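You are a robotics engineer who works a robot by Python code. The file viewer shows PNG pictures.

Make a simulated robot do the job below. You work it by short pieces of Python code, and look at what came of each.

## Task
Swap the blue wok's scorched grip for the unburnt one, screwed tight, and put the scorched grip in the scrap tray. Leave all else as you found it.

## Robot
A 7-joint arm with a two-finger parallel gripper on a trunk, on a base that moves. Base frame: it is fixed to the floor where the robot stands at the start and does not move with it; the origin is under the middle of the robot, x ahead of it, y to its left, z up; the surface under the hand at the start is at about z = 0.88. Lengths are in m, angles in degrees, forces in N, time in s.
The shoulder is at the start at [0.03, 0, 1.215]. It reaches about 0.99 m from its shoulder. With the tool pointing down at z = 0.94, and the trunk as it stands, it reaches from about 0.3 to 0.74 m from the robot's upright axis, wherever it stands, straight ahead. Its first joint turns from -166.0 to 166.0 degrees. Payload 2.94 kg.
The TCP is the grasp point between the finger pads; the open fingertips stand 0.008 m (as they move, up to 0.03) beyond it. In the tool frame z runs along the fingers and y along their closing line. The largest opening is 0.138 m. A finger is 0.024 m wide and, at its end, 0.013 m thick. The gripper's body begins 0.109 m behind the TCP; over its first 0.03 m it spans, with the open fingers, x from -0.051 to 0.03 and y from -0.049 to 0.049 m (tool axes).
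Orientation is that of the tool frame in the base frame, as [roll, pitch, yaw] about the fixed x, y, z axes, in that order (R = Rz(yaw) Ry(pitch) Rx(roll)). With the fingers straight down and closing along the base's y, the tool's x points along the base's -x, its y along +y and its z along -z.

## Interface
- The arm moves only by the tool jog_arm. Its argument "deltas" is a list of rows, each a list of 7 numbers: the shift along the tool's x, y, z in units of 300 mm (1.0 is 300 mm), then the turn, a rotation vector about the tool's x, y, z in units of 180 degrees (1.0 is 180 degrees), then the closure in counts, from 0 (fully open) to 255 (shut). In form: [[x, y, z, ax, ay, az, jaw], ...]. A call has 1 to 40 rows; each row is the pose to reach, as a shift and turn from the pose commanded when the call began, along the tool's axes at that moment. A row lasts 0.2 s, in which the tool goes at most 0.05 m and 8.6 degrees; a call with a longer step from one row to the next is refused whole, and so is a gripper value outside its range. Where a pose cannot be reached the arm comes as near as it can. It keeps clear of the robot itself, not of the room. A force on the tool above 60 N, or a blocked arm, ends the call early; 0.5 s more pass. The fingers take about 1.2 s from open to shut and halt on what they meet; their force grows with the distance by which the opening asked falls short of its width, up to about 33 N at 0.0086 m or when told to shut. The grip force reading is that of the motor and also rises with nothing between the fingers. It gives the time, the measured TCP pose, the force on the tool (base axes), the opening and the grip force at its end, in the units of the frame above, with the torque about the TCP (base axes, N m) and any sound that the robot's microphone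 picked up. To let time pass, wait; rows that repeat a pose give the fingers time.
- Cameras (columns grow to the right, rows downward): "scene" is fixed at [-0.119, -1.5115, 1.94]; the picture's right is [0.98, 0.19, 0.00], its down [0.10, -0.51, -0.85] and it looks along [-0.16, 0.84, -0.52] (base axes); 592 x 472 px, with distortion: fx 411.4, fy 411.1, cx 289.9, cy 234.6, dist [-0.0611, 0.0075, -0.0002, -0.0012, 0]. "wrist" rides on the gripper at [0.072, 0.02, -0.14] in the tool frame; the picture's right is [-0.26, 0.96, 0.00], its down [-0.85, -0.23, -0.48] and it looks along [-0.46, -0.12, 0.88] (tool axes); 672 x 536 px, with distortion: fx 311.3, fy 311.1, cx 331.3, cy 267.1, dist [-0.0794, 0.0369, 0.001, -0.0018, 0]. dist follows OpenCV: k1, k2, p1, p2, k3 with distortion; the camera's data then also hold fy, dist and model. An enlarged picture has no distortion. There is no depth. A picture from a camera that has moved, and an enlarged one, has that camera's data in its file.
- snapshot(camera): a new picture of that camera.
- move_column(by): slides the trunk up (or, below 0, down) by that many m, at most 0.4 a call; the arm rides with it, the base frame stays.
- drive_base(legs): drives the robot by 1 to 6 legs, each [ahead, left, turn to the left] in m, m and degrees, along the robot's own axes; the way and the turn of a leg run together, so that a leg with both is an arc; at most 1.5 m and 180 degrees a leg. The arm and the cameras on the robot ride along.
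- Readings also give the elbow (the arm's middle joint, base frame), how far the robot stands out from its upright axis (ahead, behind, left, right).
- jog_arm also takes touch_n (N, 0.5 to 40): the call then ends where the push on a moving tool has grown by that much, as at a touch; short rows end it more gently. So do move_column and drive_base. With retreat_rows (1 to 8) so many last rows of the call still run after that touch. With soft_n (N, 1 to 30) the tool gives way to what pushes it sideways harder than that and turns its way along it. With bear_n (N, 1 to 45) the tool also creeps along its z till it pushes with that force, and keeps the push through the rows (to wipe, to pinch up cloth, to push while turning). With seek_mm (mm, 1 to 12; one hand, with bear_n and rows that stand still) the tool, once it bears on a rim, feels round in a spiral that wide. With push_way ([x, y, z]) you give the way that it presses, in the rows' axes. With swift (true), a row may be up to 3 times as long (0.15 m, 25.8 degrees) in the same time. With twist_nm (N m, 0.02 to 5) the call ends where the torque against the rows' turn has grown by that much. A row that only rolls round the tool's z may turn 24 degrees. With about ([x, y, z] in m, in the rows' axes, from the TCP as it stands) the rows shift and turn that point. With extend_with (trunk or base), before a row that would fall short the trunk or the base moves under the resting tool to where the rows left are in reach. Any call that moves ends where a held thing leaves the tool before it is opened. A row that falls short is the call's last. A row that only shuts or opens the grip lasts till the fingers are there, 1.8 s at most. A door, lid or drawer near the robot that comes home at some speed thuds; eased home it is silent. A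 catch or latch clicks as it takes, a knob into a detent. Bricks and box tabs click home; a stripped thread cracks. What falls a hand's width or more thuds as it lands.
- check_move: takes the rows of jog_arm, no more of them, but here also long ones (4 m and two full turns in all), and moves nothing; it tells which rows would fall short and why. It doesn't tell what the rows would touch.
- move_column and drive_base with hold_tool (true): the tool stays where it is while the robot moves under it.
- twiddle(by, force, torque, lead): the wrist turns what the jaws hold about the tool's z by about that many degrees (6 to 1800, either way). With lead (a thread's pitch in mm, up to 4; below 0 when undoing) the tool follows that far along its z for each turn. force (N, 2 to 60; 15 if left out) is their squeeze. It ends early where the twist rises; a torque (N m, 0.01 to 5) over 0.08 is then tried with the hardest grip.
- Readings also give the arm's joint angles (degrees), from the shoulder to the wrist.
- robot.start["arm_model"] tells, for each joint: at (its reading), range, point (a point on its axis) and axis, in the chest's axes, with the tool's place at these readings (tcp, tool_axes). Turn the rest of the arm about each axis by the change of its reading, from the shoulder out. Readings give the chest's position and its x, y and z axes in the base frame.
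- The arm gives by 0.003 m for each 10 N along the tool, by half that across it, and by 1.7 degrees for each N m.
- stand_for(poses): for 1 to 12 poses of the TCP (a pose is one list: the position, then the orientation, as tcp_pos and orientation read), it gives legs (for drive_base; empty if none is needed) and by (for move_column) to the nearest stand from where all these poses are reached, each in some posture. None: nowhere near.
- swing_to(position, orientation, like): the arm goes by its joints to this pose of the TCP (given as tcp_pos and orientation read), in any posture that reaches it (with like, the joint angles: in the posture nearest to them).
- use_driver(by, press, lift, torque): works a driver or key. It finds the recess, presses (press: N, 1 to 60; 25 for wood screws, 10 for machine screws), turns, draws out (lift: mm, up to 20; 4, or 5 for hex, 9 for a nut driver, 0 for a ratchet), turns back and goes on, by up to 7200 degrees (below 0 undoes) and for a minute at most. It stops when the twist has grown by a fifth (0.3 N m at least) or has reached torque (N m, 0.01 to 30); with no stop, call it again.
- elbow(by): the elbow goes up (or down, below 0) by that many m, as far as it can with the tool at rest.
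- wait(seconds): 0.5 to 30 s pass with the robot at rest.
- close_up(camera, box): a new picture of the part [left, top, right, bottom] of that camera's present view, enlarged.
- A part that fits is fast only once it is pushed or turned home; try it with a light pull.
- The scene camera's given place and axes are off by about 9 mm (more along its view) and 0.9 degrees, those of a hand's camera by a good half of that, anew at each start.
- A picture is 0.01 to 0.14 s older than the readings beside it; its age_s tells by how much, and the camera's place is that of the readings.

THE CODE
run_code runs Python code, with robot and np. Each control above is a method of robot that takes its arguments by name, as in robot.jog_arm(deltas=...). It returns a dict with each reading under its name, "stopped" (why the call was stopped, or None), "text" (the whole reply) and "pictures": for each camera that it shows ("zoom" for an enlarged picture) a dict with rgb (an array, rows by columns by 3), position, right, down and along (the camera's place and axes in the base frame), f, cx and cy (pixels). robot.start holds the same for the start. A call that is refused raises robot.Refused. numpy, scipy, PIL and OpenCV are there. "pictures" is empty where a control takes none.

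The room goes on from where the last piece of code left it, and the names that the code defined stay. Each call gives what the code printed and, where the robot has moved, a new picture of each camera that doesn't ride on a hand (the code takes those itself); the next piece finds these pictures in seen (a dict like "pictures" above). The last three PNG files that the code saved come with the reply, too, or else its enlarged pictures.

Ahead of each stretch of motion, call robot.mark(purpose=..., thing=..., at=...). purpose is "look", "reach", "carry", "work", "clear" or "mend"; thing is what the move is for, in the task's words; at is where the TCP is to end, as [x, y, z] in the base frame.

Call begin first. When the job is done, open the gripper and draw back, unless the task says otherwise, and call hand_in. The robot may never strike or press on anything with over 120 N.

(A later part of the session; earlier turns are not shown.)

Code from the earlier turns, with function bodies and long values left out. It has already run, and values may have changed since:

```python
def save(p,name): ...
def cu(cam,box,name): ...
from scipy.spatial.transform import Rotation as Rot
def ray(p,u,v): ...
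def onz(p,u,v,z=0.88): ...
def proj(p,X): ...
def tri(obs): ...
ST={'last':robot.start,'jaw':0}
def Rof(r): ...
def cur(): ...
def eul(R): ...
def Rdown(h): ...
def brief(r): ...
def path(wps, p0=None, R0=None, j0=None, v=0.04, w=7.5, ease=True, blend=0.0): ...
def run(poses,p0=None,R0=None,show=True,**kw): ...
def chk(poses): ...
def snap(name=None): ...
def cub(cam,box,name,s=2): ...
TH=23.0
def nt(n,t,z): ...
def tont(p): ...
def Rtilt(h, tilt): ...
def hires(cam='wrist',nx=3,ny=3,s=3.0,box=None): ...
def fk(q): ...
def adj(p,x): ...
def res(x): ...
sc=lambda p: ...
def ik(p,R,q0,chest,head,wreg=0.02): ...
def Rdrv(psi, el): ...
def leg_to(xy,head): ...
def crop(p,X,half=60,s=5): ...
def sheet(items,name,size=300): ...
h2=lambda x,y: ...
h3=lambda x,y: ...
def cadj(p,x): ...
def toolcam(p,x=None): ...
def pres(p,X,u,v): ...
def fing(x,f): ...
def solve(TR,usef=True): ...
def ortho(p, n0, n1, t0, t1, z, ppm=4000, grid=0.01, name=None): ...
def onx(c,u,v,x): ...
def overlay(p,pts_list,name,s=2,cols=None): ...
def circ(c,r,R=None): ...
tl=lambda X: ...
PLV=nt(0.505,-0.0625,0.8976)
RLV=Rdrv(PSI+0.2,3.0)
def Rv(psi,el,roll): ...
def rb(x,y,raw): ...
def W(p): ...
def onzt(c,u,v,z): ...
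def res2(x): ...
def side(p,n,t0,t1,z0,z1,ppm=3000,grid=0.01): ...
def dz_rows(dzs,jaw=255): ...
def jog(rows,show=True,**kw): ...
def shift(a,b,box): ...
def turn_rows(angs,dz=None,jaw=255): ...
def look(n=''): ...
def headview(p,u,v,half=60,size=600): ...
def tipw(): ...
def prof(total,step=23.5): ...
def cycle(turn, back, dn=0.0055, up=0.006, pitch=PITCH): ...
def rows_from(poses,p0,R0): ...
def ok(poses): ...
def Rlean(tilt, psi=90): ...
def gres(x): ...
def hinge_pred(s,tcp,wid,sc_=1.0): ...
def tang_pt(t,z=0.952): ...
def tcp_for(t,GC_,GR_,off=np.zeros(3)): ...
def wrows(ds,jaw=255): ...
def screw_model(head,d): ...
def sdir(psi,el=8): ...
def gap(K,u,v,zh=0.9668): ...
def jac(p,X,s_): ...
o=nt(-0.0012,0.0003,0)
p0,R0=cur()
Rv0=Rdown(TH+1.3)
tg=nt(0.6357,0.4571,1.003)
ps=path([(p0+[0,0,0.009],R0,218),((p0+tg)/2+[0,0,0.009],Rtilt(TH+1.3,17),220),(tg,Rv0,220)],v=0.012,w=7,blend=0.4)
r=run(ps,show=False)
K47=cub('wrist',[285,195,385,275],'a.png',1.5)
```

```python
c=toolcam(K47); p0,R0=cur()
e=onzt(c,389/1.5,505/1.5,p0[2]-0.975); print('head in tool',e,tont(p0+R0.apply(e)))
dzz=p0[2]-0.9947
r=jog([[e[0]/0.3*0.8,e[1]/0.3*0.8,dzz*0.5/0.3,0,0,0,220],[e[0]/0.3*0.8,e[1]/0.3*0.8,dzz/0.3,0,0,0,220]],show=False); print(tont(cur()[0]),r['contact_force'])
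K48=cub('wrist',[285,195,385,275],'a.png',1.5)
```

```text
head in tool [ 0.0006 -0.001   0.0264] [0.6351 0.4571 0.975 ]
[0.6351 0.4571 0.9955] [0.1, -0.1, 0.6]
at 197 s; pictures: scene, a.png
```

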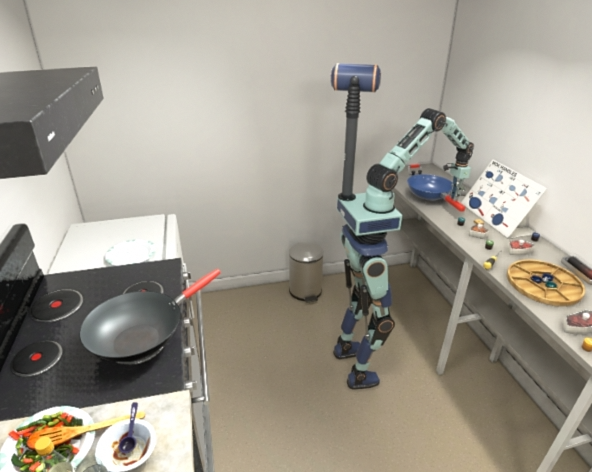

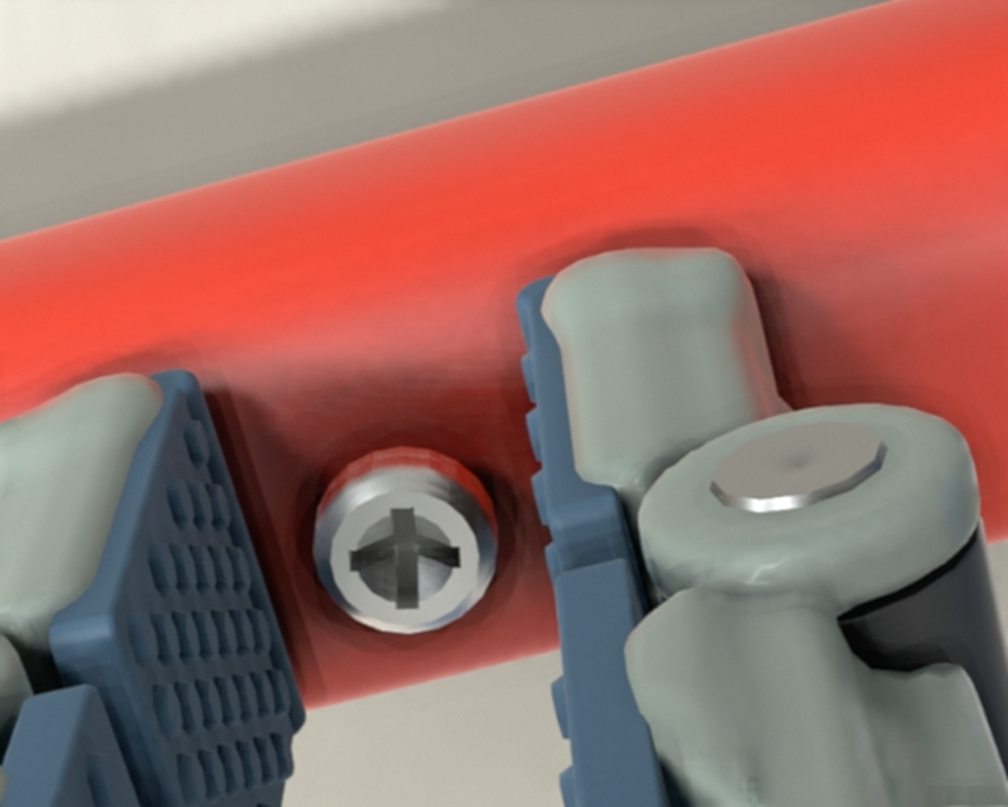

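```python
c=toolcam(K48); p0,R0=cur(); print('head in tool',onzt(c,405/1.5,558/1.5,p0[2]-0.975))
robot.mark(purpose='work',thing="screw",at=(p0-[0,0,0.002]).tolist())
r=robot.twiddle(by=720,force=10,lead=1.0); ST['last']=r; print(r['text']); print(tont(cur()[0]))
K49=cub('wrist',[285,195,385,275],'a.png',1.5)
S49=cub('scene',[440,184,464,203],'b.png',1.6)
```

```text
head in tool [-0.0004 -0.0001  0.0205]
t: 238.8
tcp_pos: [0.4066, 0.6692, 0.993]
orientation: [-179.6, -0.1, -156.7]
contact_force: [0.2, 0.0, -0.9]
mean force: [-0.17, 0.0, 0.23]
moment: [0.01, 0.03, -0.01]
grip_width: 0.0171
grasp_force: 0.1
joint angles: [-17.7, 45.9, 1.6, 81.1, -1.9, 53.2, 20.8]
elbow: [0.1863, 0.4631, 1.448]
trunk travel left (down, up): [-0.443, 0.011]
robot x, y, heading: [-0.0498, 0.2609, 24.1]
stands out: [0.632, 0.283, 0.289, 0.283]
chest position: [-0.0472, 0.2611, 1.2227]
chest axes: [[0.9126, 0.4088, 0.0], [-0.4088, 0.9126, 0.0], [0.0, 0.0, 1.0]]
fingers rolled: 720.0
strokes: 6
[0.6358 0.4571 0.993 ]
at 239 s; pictures: scene, a.png, b.png
```

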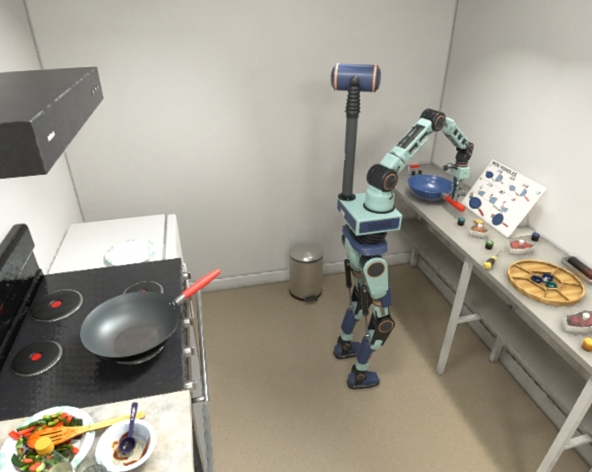

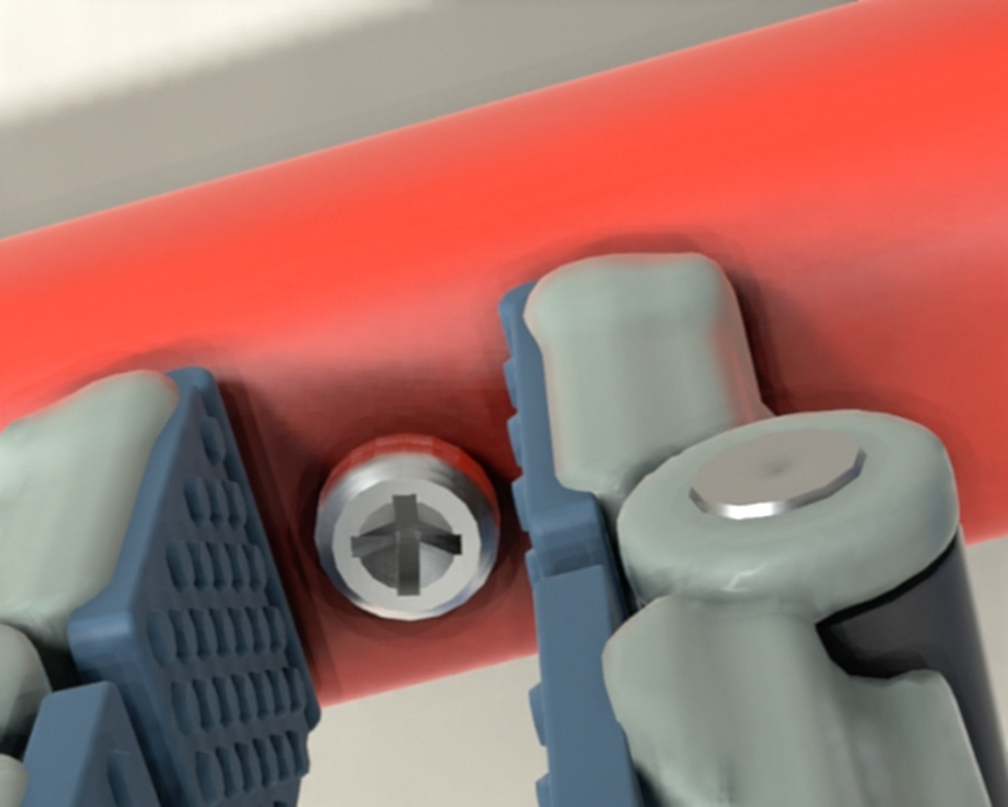

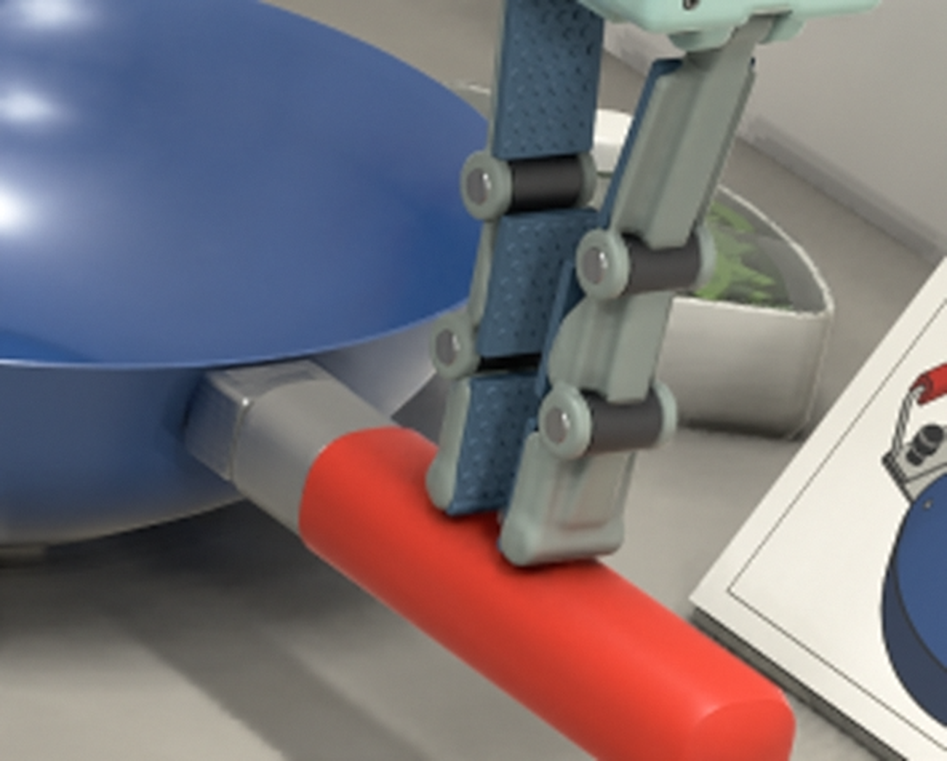

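```python
p0,R0=cur(); SC2=nt(0.6353,0.4571,0.973)
robot.mark(purpose='reach',thing="screwdriver",at=PLV.tolist())
ps=path([(p0+[0,0,0.035],R0,215),(nt(0.62,0.33,1.07),Rv(34,85,85),195),(nt(0.55,0.05,1.03),Rv(34,40,12),175),(PLV+[0,0,0.055],Rv(34.2,8,0),166),(PLV+[0,0,0.03],Rv(34.2,3,0),166)],v=0.045,w=8.2,blend=0.7); ok(ps); print(len(ps))
r=run(ps,show=False); brief(r); print(tont(cur()[0]))
W50=snap('w50.png'); K50=cu('wrist',[245,170,415,365],'a.png')
def drv_model(p,R):
    return [[p+R.apply(x) for x in L] for L in ([[0,0,z] for z in np.linspace(-0.024,0.18,10)],circ([0,0,-0.014],0.0165),circ([0,0,0.028],0.0165),circ([0,0,0.07],0.013),circ([0,0,0.163],0.003),[[0,0,0.178]])]
overlay(W(K50),drv_model(PLV,RLV),'a.png',1.7);
```

```text
25
  stopped None
  t 244.4
  tcp_pos [0.4917, 0.14, 0.9272]
  orientation [179.7, -87.4, 57.5]
  contact_force [-0.6, 0.0, -0.3]
  moment [0.0, 0.02, 0.01]
  grip_width 0.0473
  grasp_force 0.0
  joint angles [69.4, 79.1, 0.6, 80.4, 77.1, 91.2, 20.1]
  elbow [0.2352, 0.0194, 1.2601]
  trunk travel left (down, up) [-0.443, 0.011]
  robot x, y, heading [-0.0498, 0.2609, 24.1]
[ 0.5073 -0.0633  0.9272]
at 244 s; pictures: scene, w50.png, a.png
```

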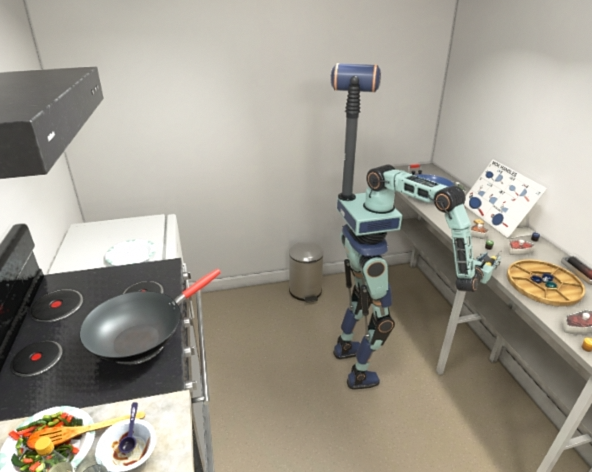

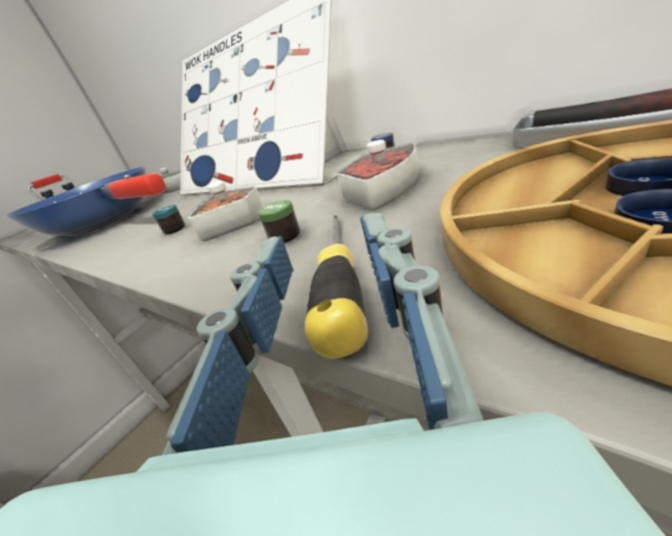

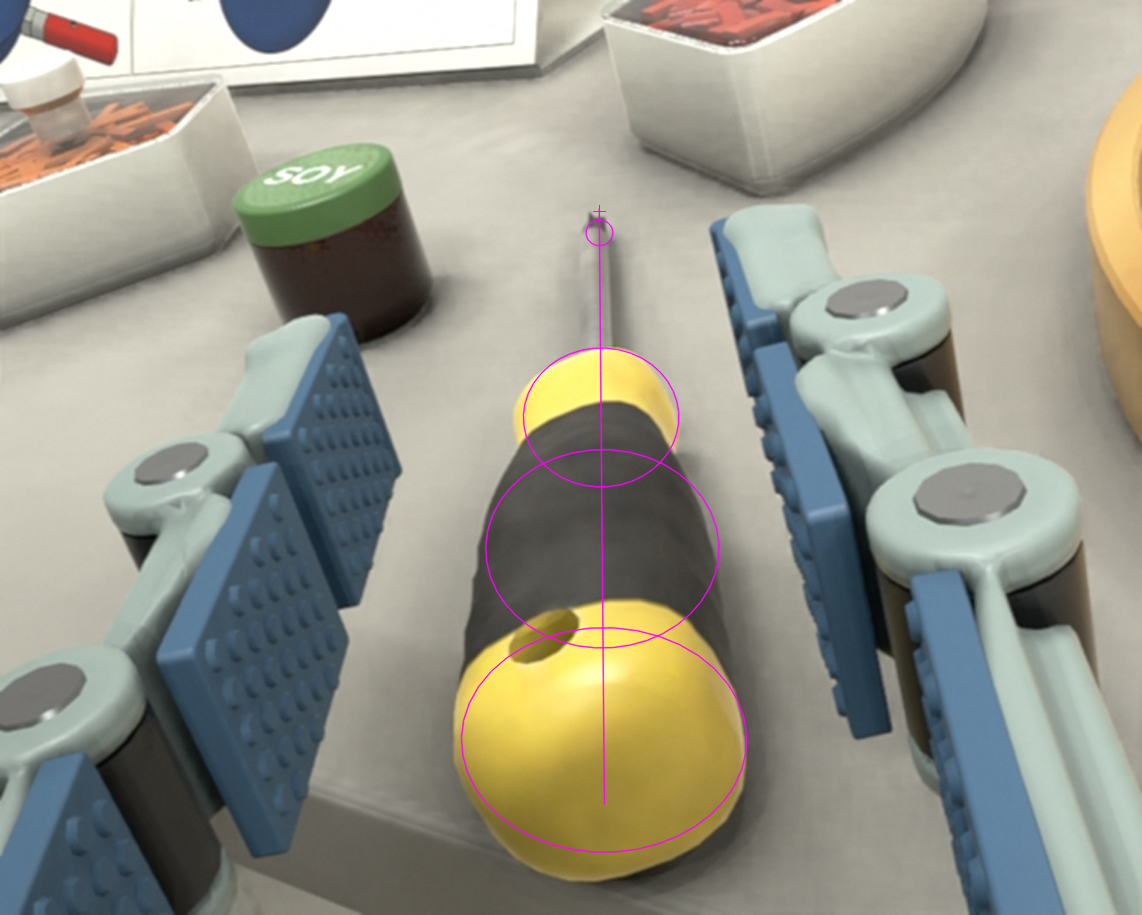

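```python
PLV2=nt(0.5045,-0.0622,0.8985); RLV2=Rdrv(34.2,3.8)
ps=path([(PLV2,RLV2,166)],v=0.012)+[(PLV2,RLV2,255)]
r=run(ps,show=False); brief(r); print(tont(cur()[0])); PARK2=cur()
F51=cu('wrist',[245,170,415,325],'b.png')
overlay(toolcam(F51),drv_model(np.zeros(3),Rot.identity()),'b.png',1.7);
```

```text
stopped None
  t 246.2
  tcp_pos [0.4892, 0.1398, 0.8992]
  orientation [-179.5, -85.8, 57.0]
  contact_force [0.6, 0.3, -0.5]
  moment [-0.01, 0.0, 0.0]
  grip_width 0.0334
  grasp_force 33.1
  joint angles [69.3, 82.5, 0.2, 77.4, 76.7, 90.3, 19.7]
  elbow [0.2351, 0.0164, 1.2368]
  trunk travel left (down, up) [-0.443, 0.011]
  robot x, y, heading [-0.0498, 0.2609, 24.1]
[ 0.5049 -0.0625  0.8992]
at 246 s; pictures: scene, b.png
```

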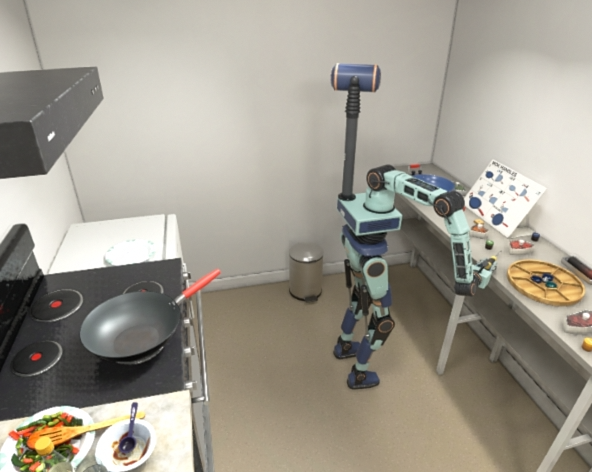

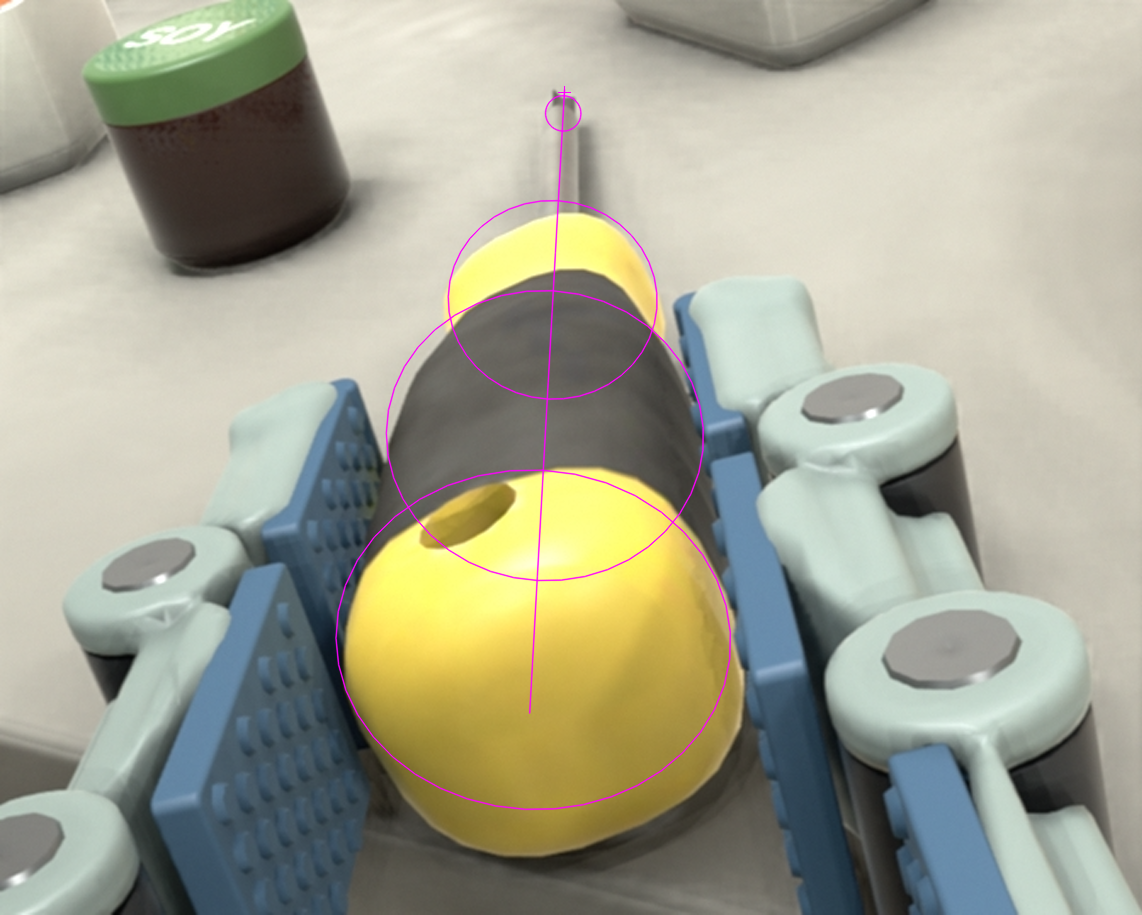

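```python
TIP=np.array([-0.001,0.0,0.1778])
Rh=Rv(34,90,25); tgt=SC2+[0,0,0.009]-Rh.apply(TIP)
p0,R0=cur()
ps=path([(p0+[0,0,0.035],Rv(34,4.5,0),255),(nt(0.535,0.0,1.04),Rv(34,25,3),255),(nt(0.62,0.25,1.17),Rv(34,68,15),255),(tgt+[0,0,0.028],Rh,255),(tgt,Rh,255)],v=0.045,w=7.5,blend=0.6); ok(ps)
print([np.round(tont(p+R.apply(TIP)),3) for p,R,j in ps[-6:]])
robot.mark(purpose='carry',thing="screwdriver",at=tgt.tolist())
r=run(ps,show=False); brief(r); print(tont(tipw()))
def look2(n=''):
    a=cub('wrist',[298,158,362,210],'a.png',1.3); b=cub('scene',[440,184,464,203],'b.png',1.6); return a,b
a1,b1=look2(); T1=cur()
print(proj(toolcam(a1),TIP)*1.3,proj(W(a1),SC2)*1.3,proj(sc(b1),tipw())*1.6,proj(sc(b1),SC2)*1.6)
```

```text
[array([0.664, 0.334, 1.004]), array([0.655, 0.37 , 1.004]), array([0.647, 0.406, 1.006]), array([0.639, 0.44 , 1.008]), array([0.635, 0.457, 0.997]), array([0.635, 0.457, 0.982])]
  stopped None
  t 250.1
  tcp_pos [0.4049, 0.6707, 1.1591]
  orientation [179.7, -0.3, 82.0]
  contact_force [-0.8, 0.3, -1.2]
  moment [-0.01, 0.02, -0.02]
  grip_width 0.0334
  grasp_force 33.4
  joint angles [-22.4, 35.3, -5.6, 71.7, 3.4, 72.8, 138.9]
  elbow [0.1455, 0.4421, 1.4997]
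  trunk travel left (down, up) [-0.443, 0.011]
  robot x, y, heading [-0.0498, 0.2609, 24.1]
[0.6355 0.4586 0.9813]
[424.9119 375.1272] [444.7791 398.169 ] [521.6726 474.3629] [517.5537 509.6555]
at 250 s; pictures: scene, a.png, b.png
```

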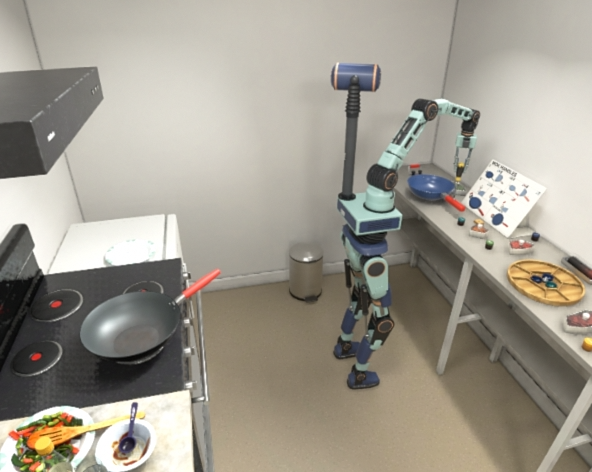

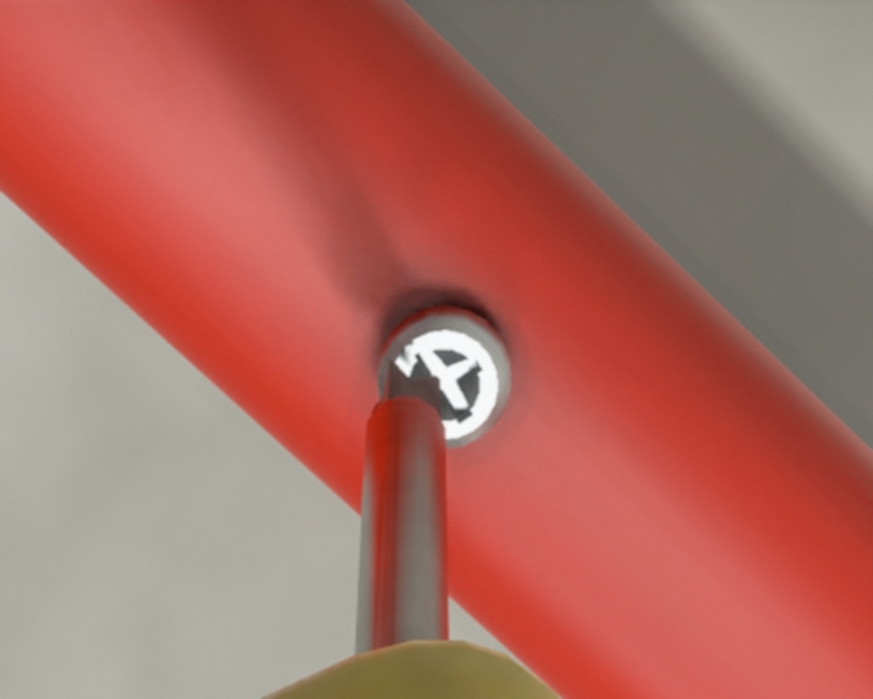

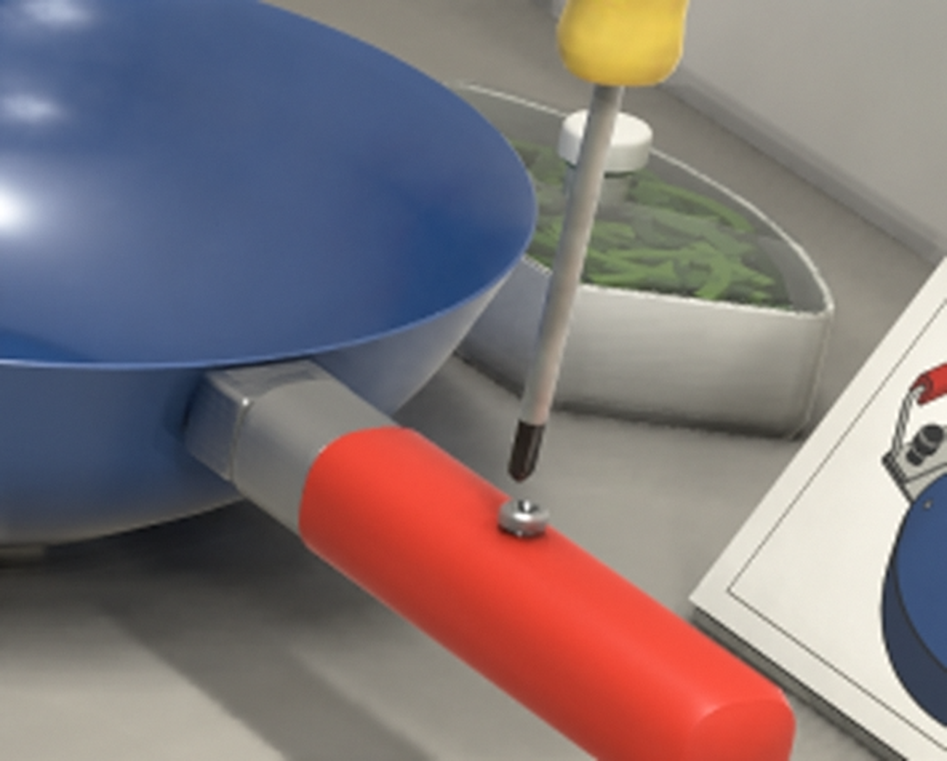

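```python
TIP=onzt(toolcam(a1),410/1.3,392/1.3,0.1778); print('TIP',TIP)
def offs(a,b,tw,sw,ts,ss):
    Jw=jac(W(a),SC2,1.3); Js=jac(sc(b),SC2,1.6)
    A=np.vstack([Js/1.5,Jw/3]); y=np.r_[(np.array(ts)-ss)/1.5,(np.array(tw)-sw)/3]
    x=np.linalg.lstsq(A,y,rcond=None)[0]; print('tip - screw (n,t,z) mm',x,A@x-y); return x
x=offs(a1,b1,(410,392),(447,385),(519,481),(525,509))
def shift_roll(dw,total,lift=None):
    R=cur()[1]; d=R.inv().apply(dw); t=prof(total); f=np.clip(np.abs(t)/abs(total)*1.5,0,1)
    return [[*(d*k/0.3),0,0,a/180,255] for a,k in zip(t,f)]
robot.mark(purpose='work',thing="screw",at=(cur()[0]-[0,0,0.012]).tolist())
r=jog(shift_roll(nt(-x[0]/1000,-x[1]/1000,-(x[2]-4.0)/1000),-280),about=TIP.tolist(),show=False); brief(r)
a2,b2=look2(); print(proj(toolcam(a2),TIP)*1.3)
```

```text
TIP [-0.002  -0.0015  0.1778]
tip - screw (n,t,z) mm [-1.329   2.6974  6.1281] [-0.3627 -0.0956  0.2724 -0.04  ]
  stopped None
  t 253.2
  tcp_pos [0.4089, 0.6645, 1.1584]
  orientation [-179.9, 0.1, 1.8]
  contact_force [-0.7, -0.4, -1.1]
  moment [0.01, -0.02, 0.03]
  grip_width 0.0334
  grasp_force 32.2
  joint angles [10.0, 43.7, 50.3, 71.6, -32.6, 79.0, -119.8]
  elbow [0.2279, 0.3675, 1.4693]
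  trunk travel left (down, up) [-0.443, 0.011]
  robot x, y, heading [-0.0498, 0.2609, 24.1]
[410.1421 391.9438]
at 253 s; pictures: scene, a.png, b.png
```

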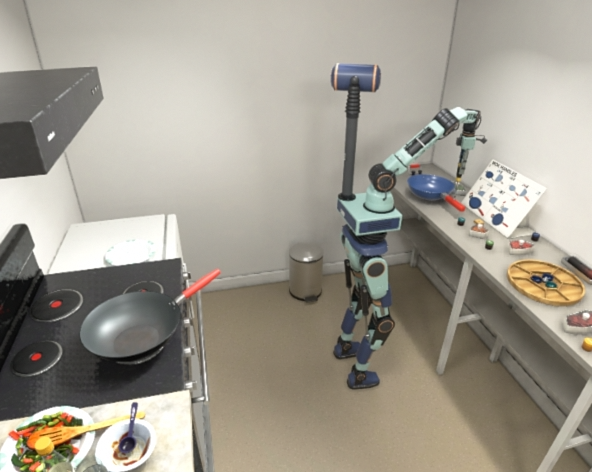

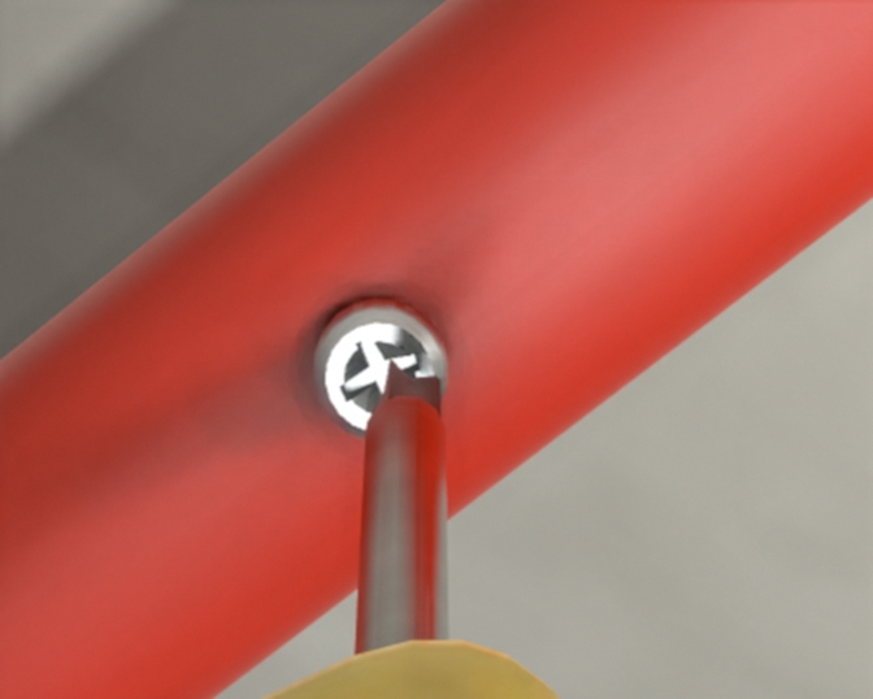

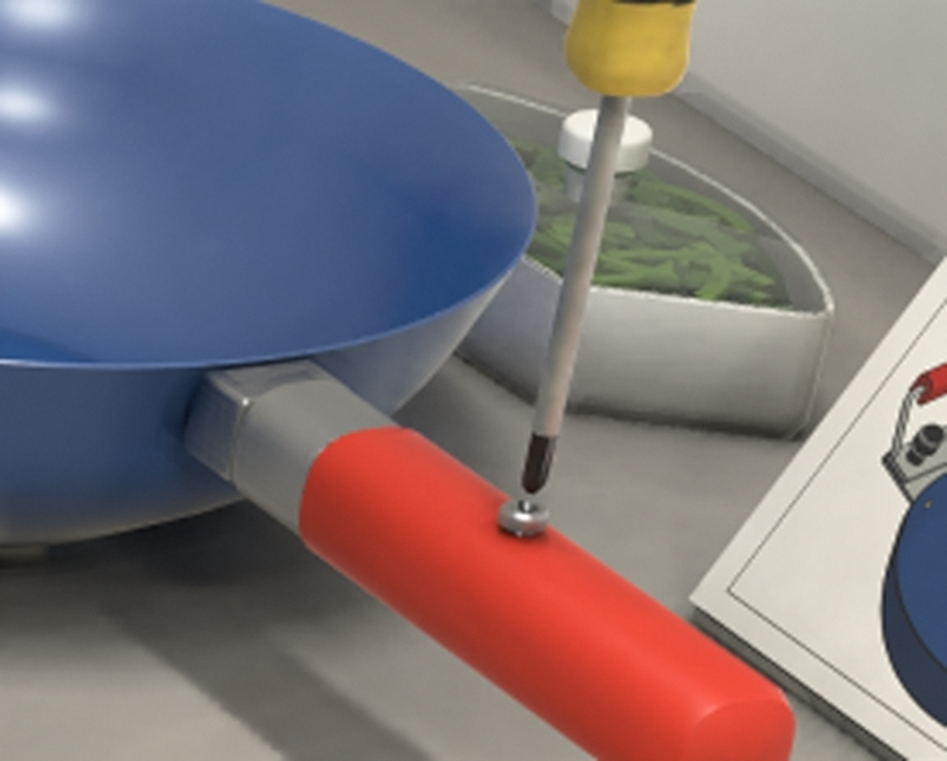

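```python
x=offs(a2,b2,(410,392),(379,376),(532,494),(525,509))
ZREF=cu('scene',[435,182,475,214],'c.png')
def seat(x,extra=0.0063):
    o=nt(-x[0]/1000,-x[1]/1000,0); D=x[2]/1000+extra
    R=cur()[1]
    rows=[[*(R.inv().apply(o+[0,0,-d])/0.3),0,0,0,255] for d in (0.0005,D*0.45,D*0.8,D,D,D)]
    r=jog(rows,show=False); print('seated force',r.get('mean force'),r['contact_force'],tont(tipw())); return r
def endshift():
    b=robot.close_up(camera='scene',box=[435,182,475,214])['pictures']['zoom']; s_=shift(ZREF,b,[345,350,445,450]); print('grip end px',s_); return s_
r=seat(x); endshift()
a3,b3=look2()
```

```text
tip - screw (n,t,z) mm [-1.2983 -2.32    5.3077] [-1.3382 -0.7112  0.1277 -1.0505]
seated force [-0.35, -0.53, 3.74] [-0.7, 0.2, 4.8] [0.6352 0.4554 0.9689]
grip end px [2.396  9.9843]
at 254 s; pictures: scene, c.png, a.png, b.png
```

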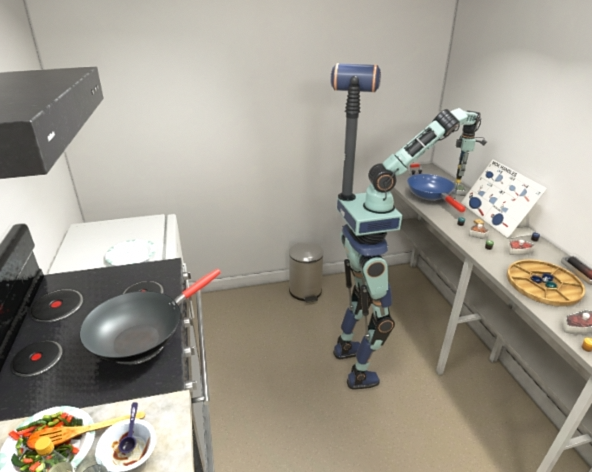

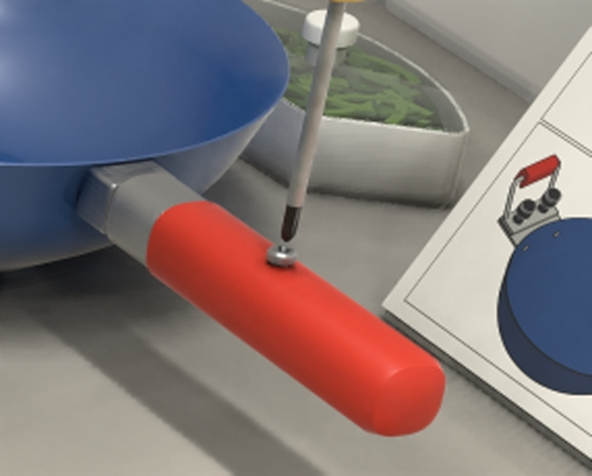

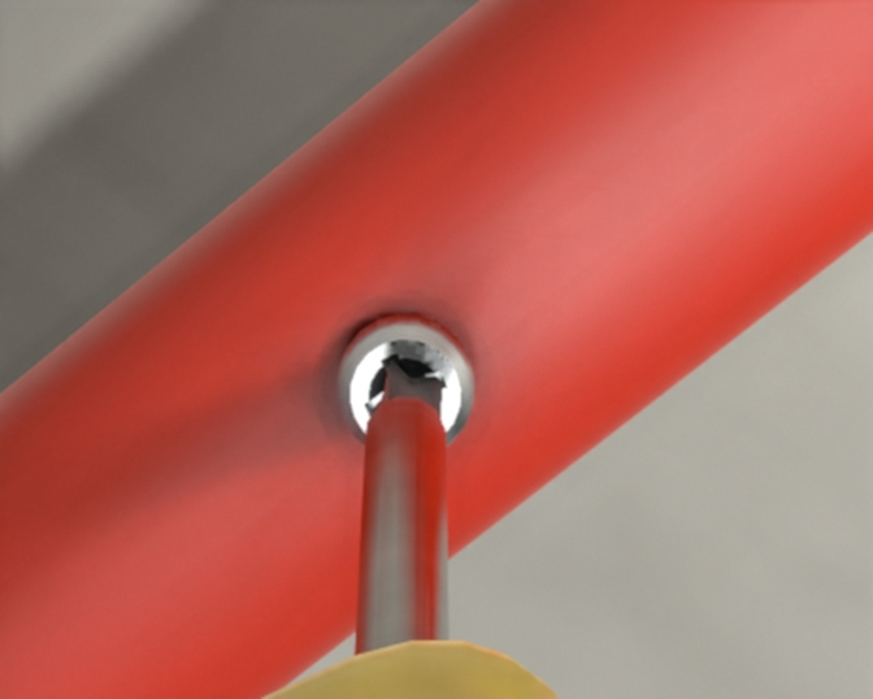

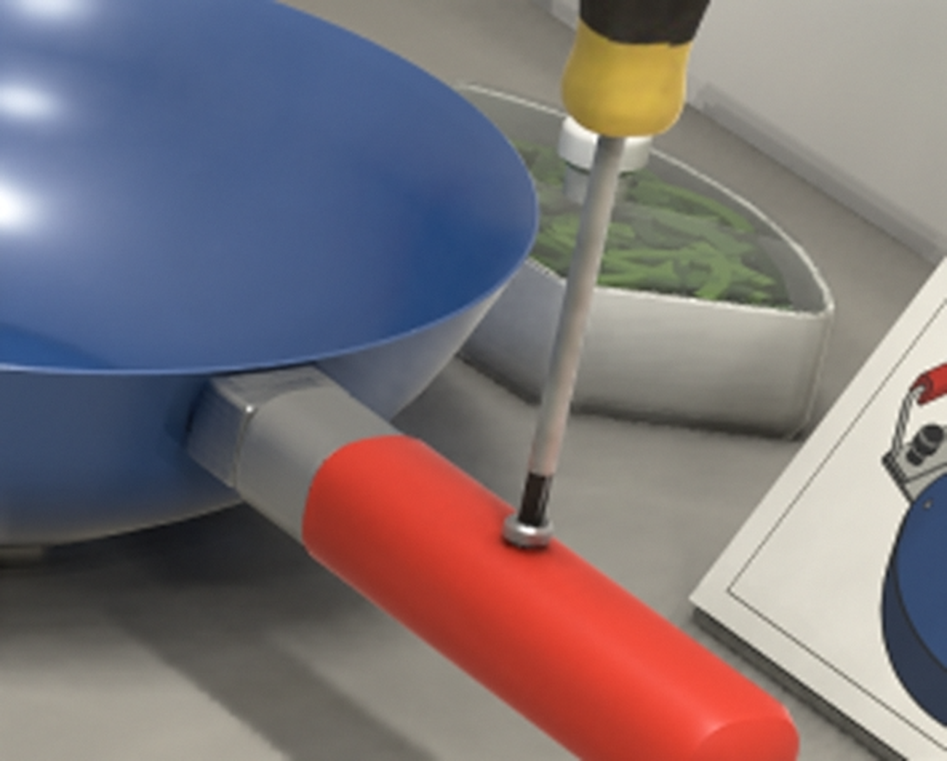

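```python
def stroke(total=272,tw=0.22,step=23.5,dz=0.0):
    t=prof(total,step); r=jog(turn_rows(t,np.abs(t)/abs(total)*dz),about=TIP.tolist(),twist_nm=tw,show=False)
    print('stroke:',r['stopped'],r['contact_force'],r['moment'],tont(tipw()),'q7',r['joint angles'][6]); 
    extra=[l for l in r['text'].split('\n') if not any(l.startswith(k) for k in ('t:','tcp','orient','contact','moment','grip','grasp','joint','elbow','trunk','robot','stands','chest','mean'))]
    print(extra); return r
def rollback(total=-272,up=0.0095):
    bb=prof(total); r=jog(turn_rows([0,0],[-up*0.5,-up])+turn_rows(bb,[-up]*len(bb)),about=TIP.tolist(),show=False); print('back',r['stopped'],r['contact_force'],tont(tipw()),r['joint angles'][6]); return r
r=stroke(); endshift()
if r['stopped'] is None:
    rollback(); endshift()
a4,b4=look2()
```

```text
stroke: None [-0.4, -0.8, 3.9] [-0.14, -0.14, -0.04] [0.6369 0.4562 0.972 ] q7 131.4
[]
grip end px [-0.2395  2.637 ]
back None [1.3, 0.2, -0.8] [0.6358 0.4565 0.9792] -119.7
grip end px [-0.4263 -0.1187]
at 261 s; pictures: scene, a.png, b.png
```

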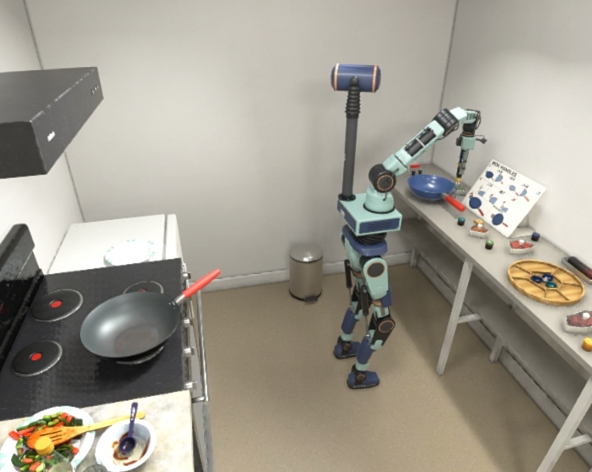

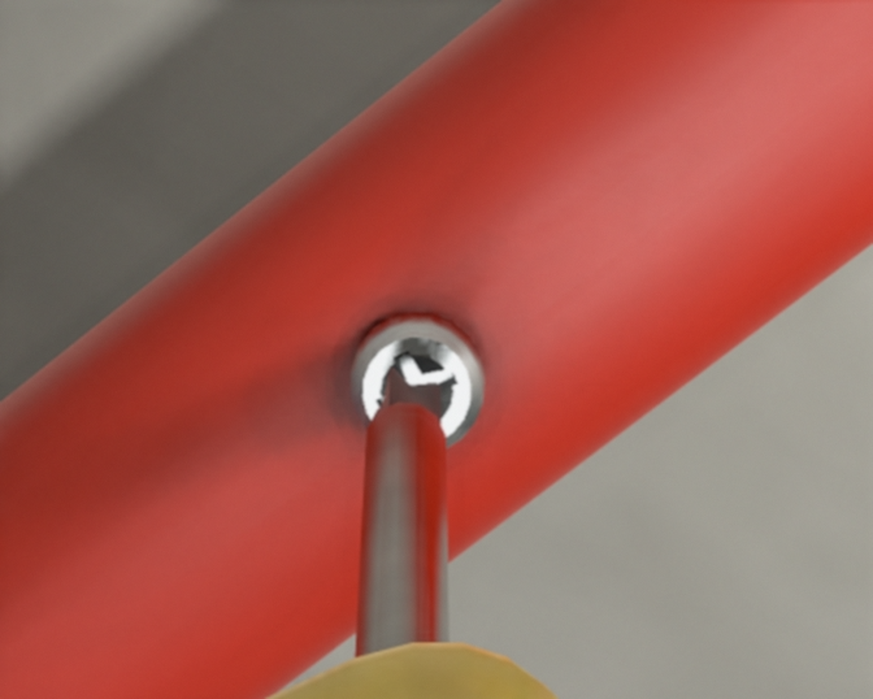

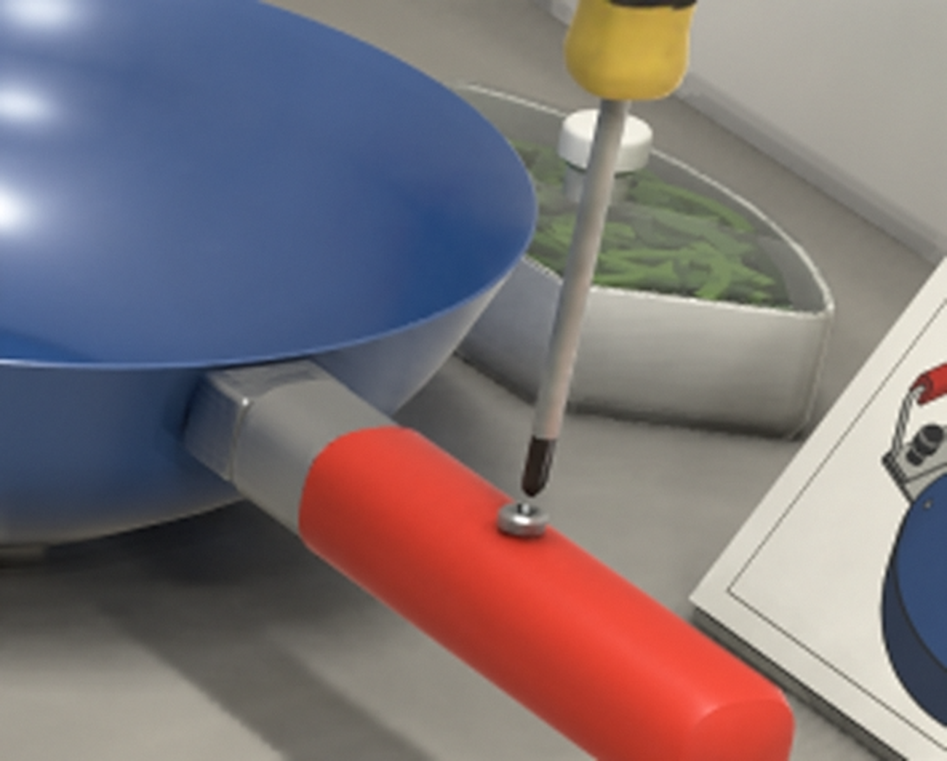

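```python
TIP=onzt(toolcam(a4),410/1.3,398/1.3,0.1778); print(TIP)
x=offs(a4,b4,(410,398),(417,387),(532,497),(523,512))
r=seat(x,0.0063); s_=endshift()
assert r['mean force'][2]>2.5
r=stroke(dz=0.0008); endshift()
if r['stopped'] is None:
    rollback(); endshift()
a5,b5=look2()
```

```text
[-0.0024 -0.0016  0.1778]
tip - screw (n,t,z) mm [0.6953 0.0481 4.1447] [-1.988  -1.055   0.1887 -1.5522]
seated force [-0.03, -0.18, 4.17] [0.2, -0.8, 3.8] [0.6356 0.4548 0.9704]
grip end px [-0.0738  6.5239]
stroke: None [0.2, -0.9, 4.0] [-0.09, -0.02, 0.0] [0.6345 0.4552 0.9686] q7 130.7
[]
grip end px [-6.1064  8.6699]
back None [0.3, -0.2, -1.1] [0.6355 0.4571 0.9762] -119.7
grip end px [-5.4673  0.3354]
at 269 s; pictures: scene, a.png, b.png
```

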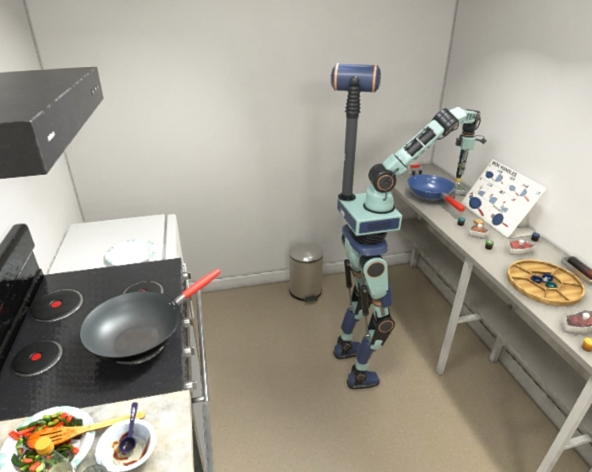

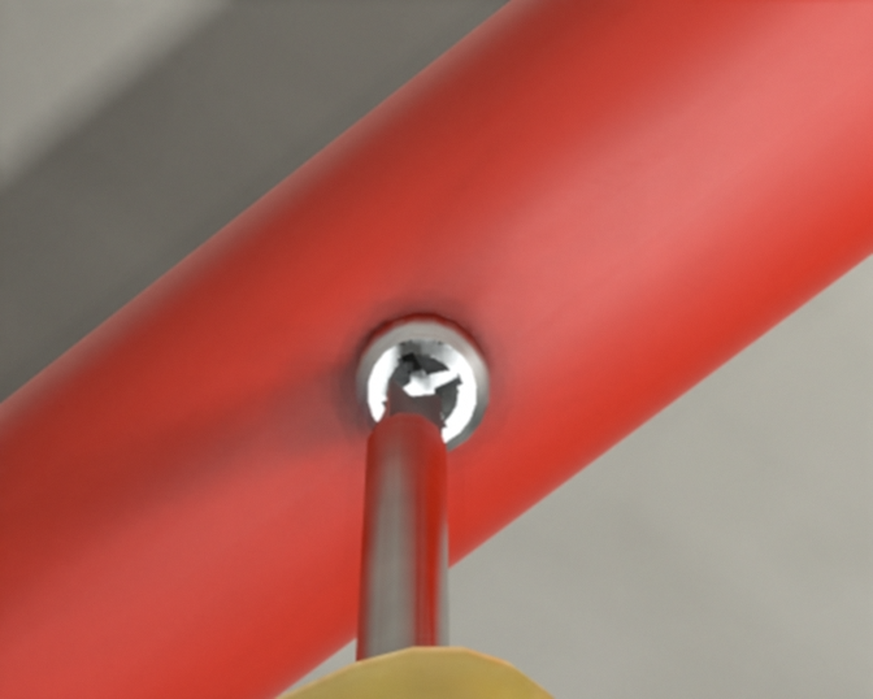

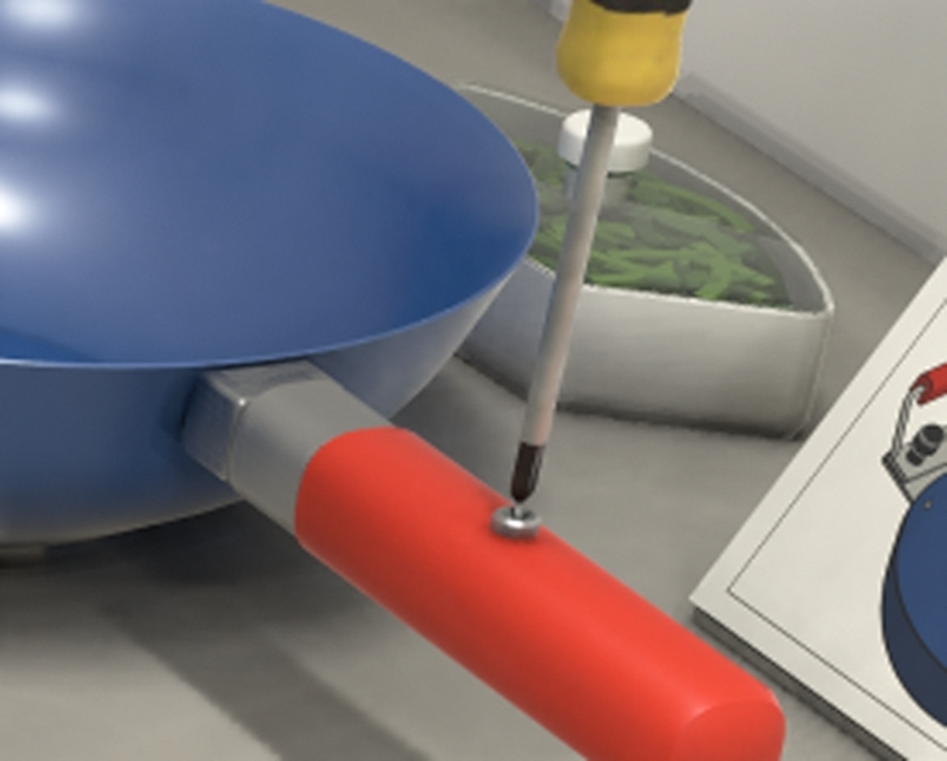

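```python
TIP=onzt(toolcam(a5),411/1.3,407/1.3,0.1778); print(TIP)
x=offs(a5,b5,(411,407),(422,388),(521,502),(517,515))
r=seat(x,0.0066); s_=endshift()
assert r['mean force'][2]>2.5
R_start=cur()[1]
r=stroke(total=272,tw=0.15,step=13,dz=0.0008); endshift()
print('turned',np.degrees((R_start.inv()*cur()[1]).as_rotvec())[2]%360)
a6,b6=look2()
```

```text
[-0.0031 -0.0017  0.1778]
tip - screw (n,t,z) mm [0.1712 0.8562 3.2801] [-1.7836 -0.9381  0.1638 -1.3872]
seated force [-0.02, -0.07, 4.27] [-0.7, -1.1, 3.9] [0.6345 0.4556 0.9693]
grip end px [-5.0806  8.4312]
stroke: stopped in row 20: the torque grew by the amount asked; the commanded pose is now the measured one [-1.0, 0.1, 3.2] [0.05, 0.03, 0.01] [0.6341 0.457  0.9692] q7 103.2
['stopped in row 20: the torque grew by the amount asked; the commanded pose is now the measured one']
grip end px [-8.8737  3.2542]
turned 242.79974337215853
at 275 s; pictures: scene, a.png, b.png
```

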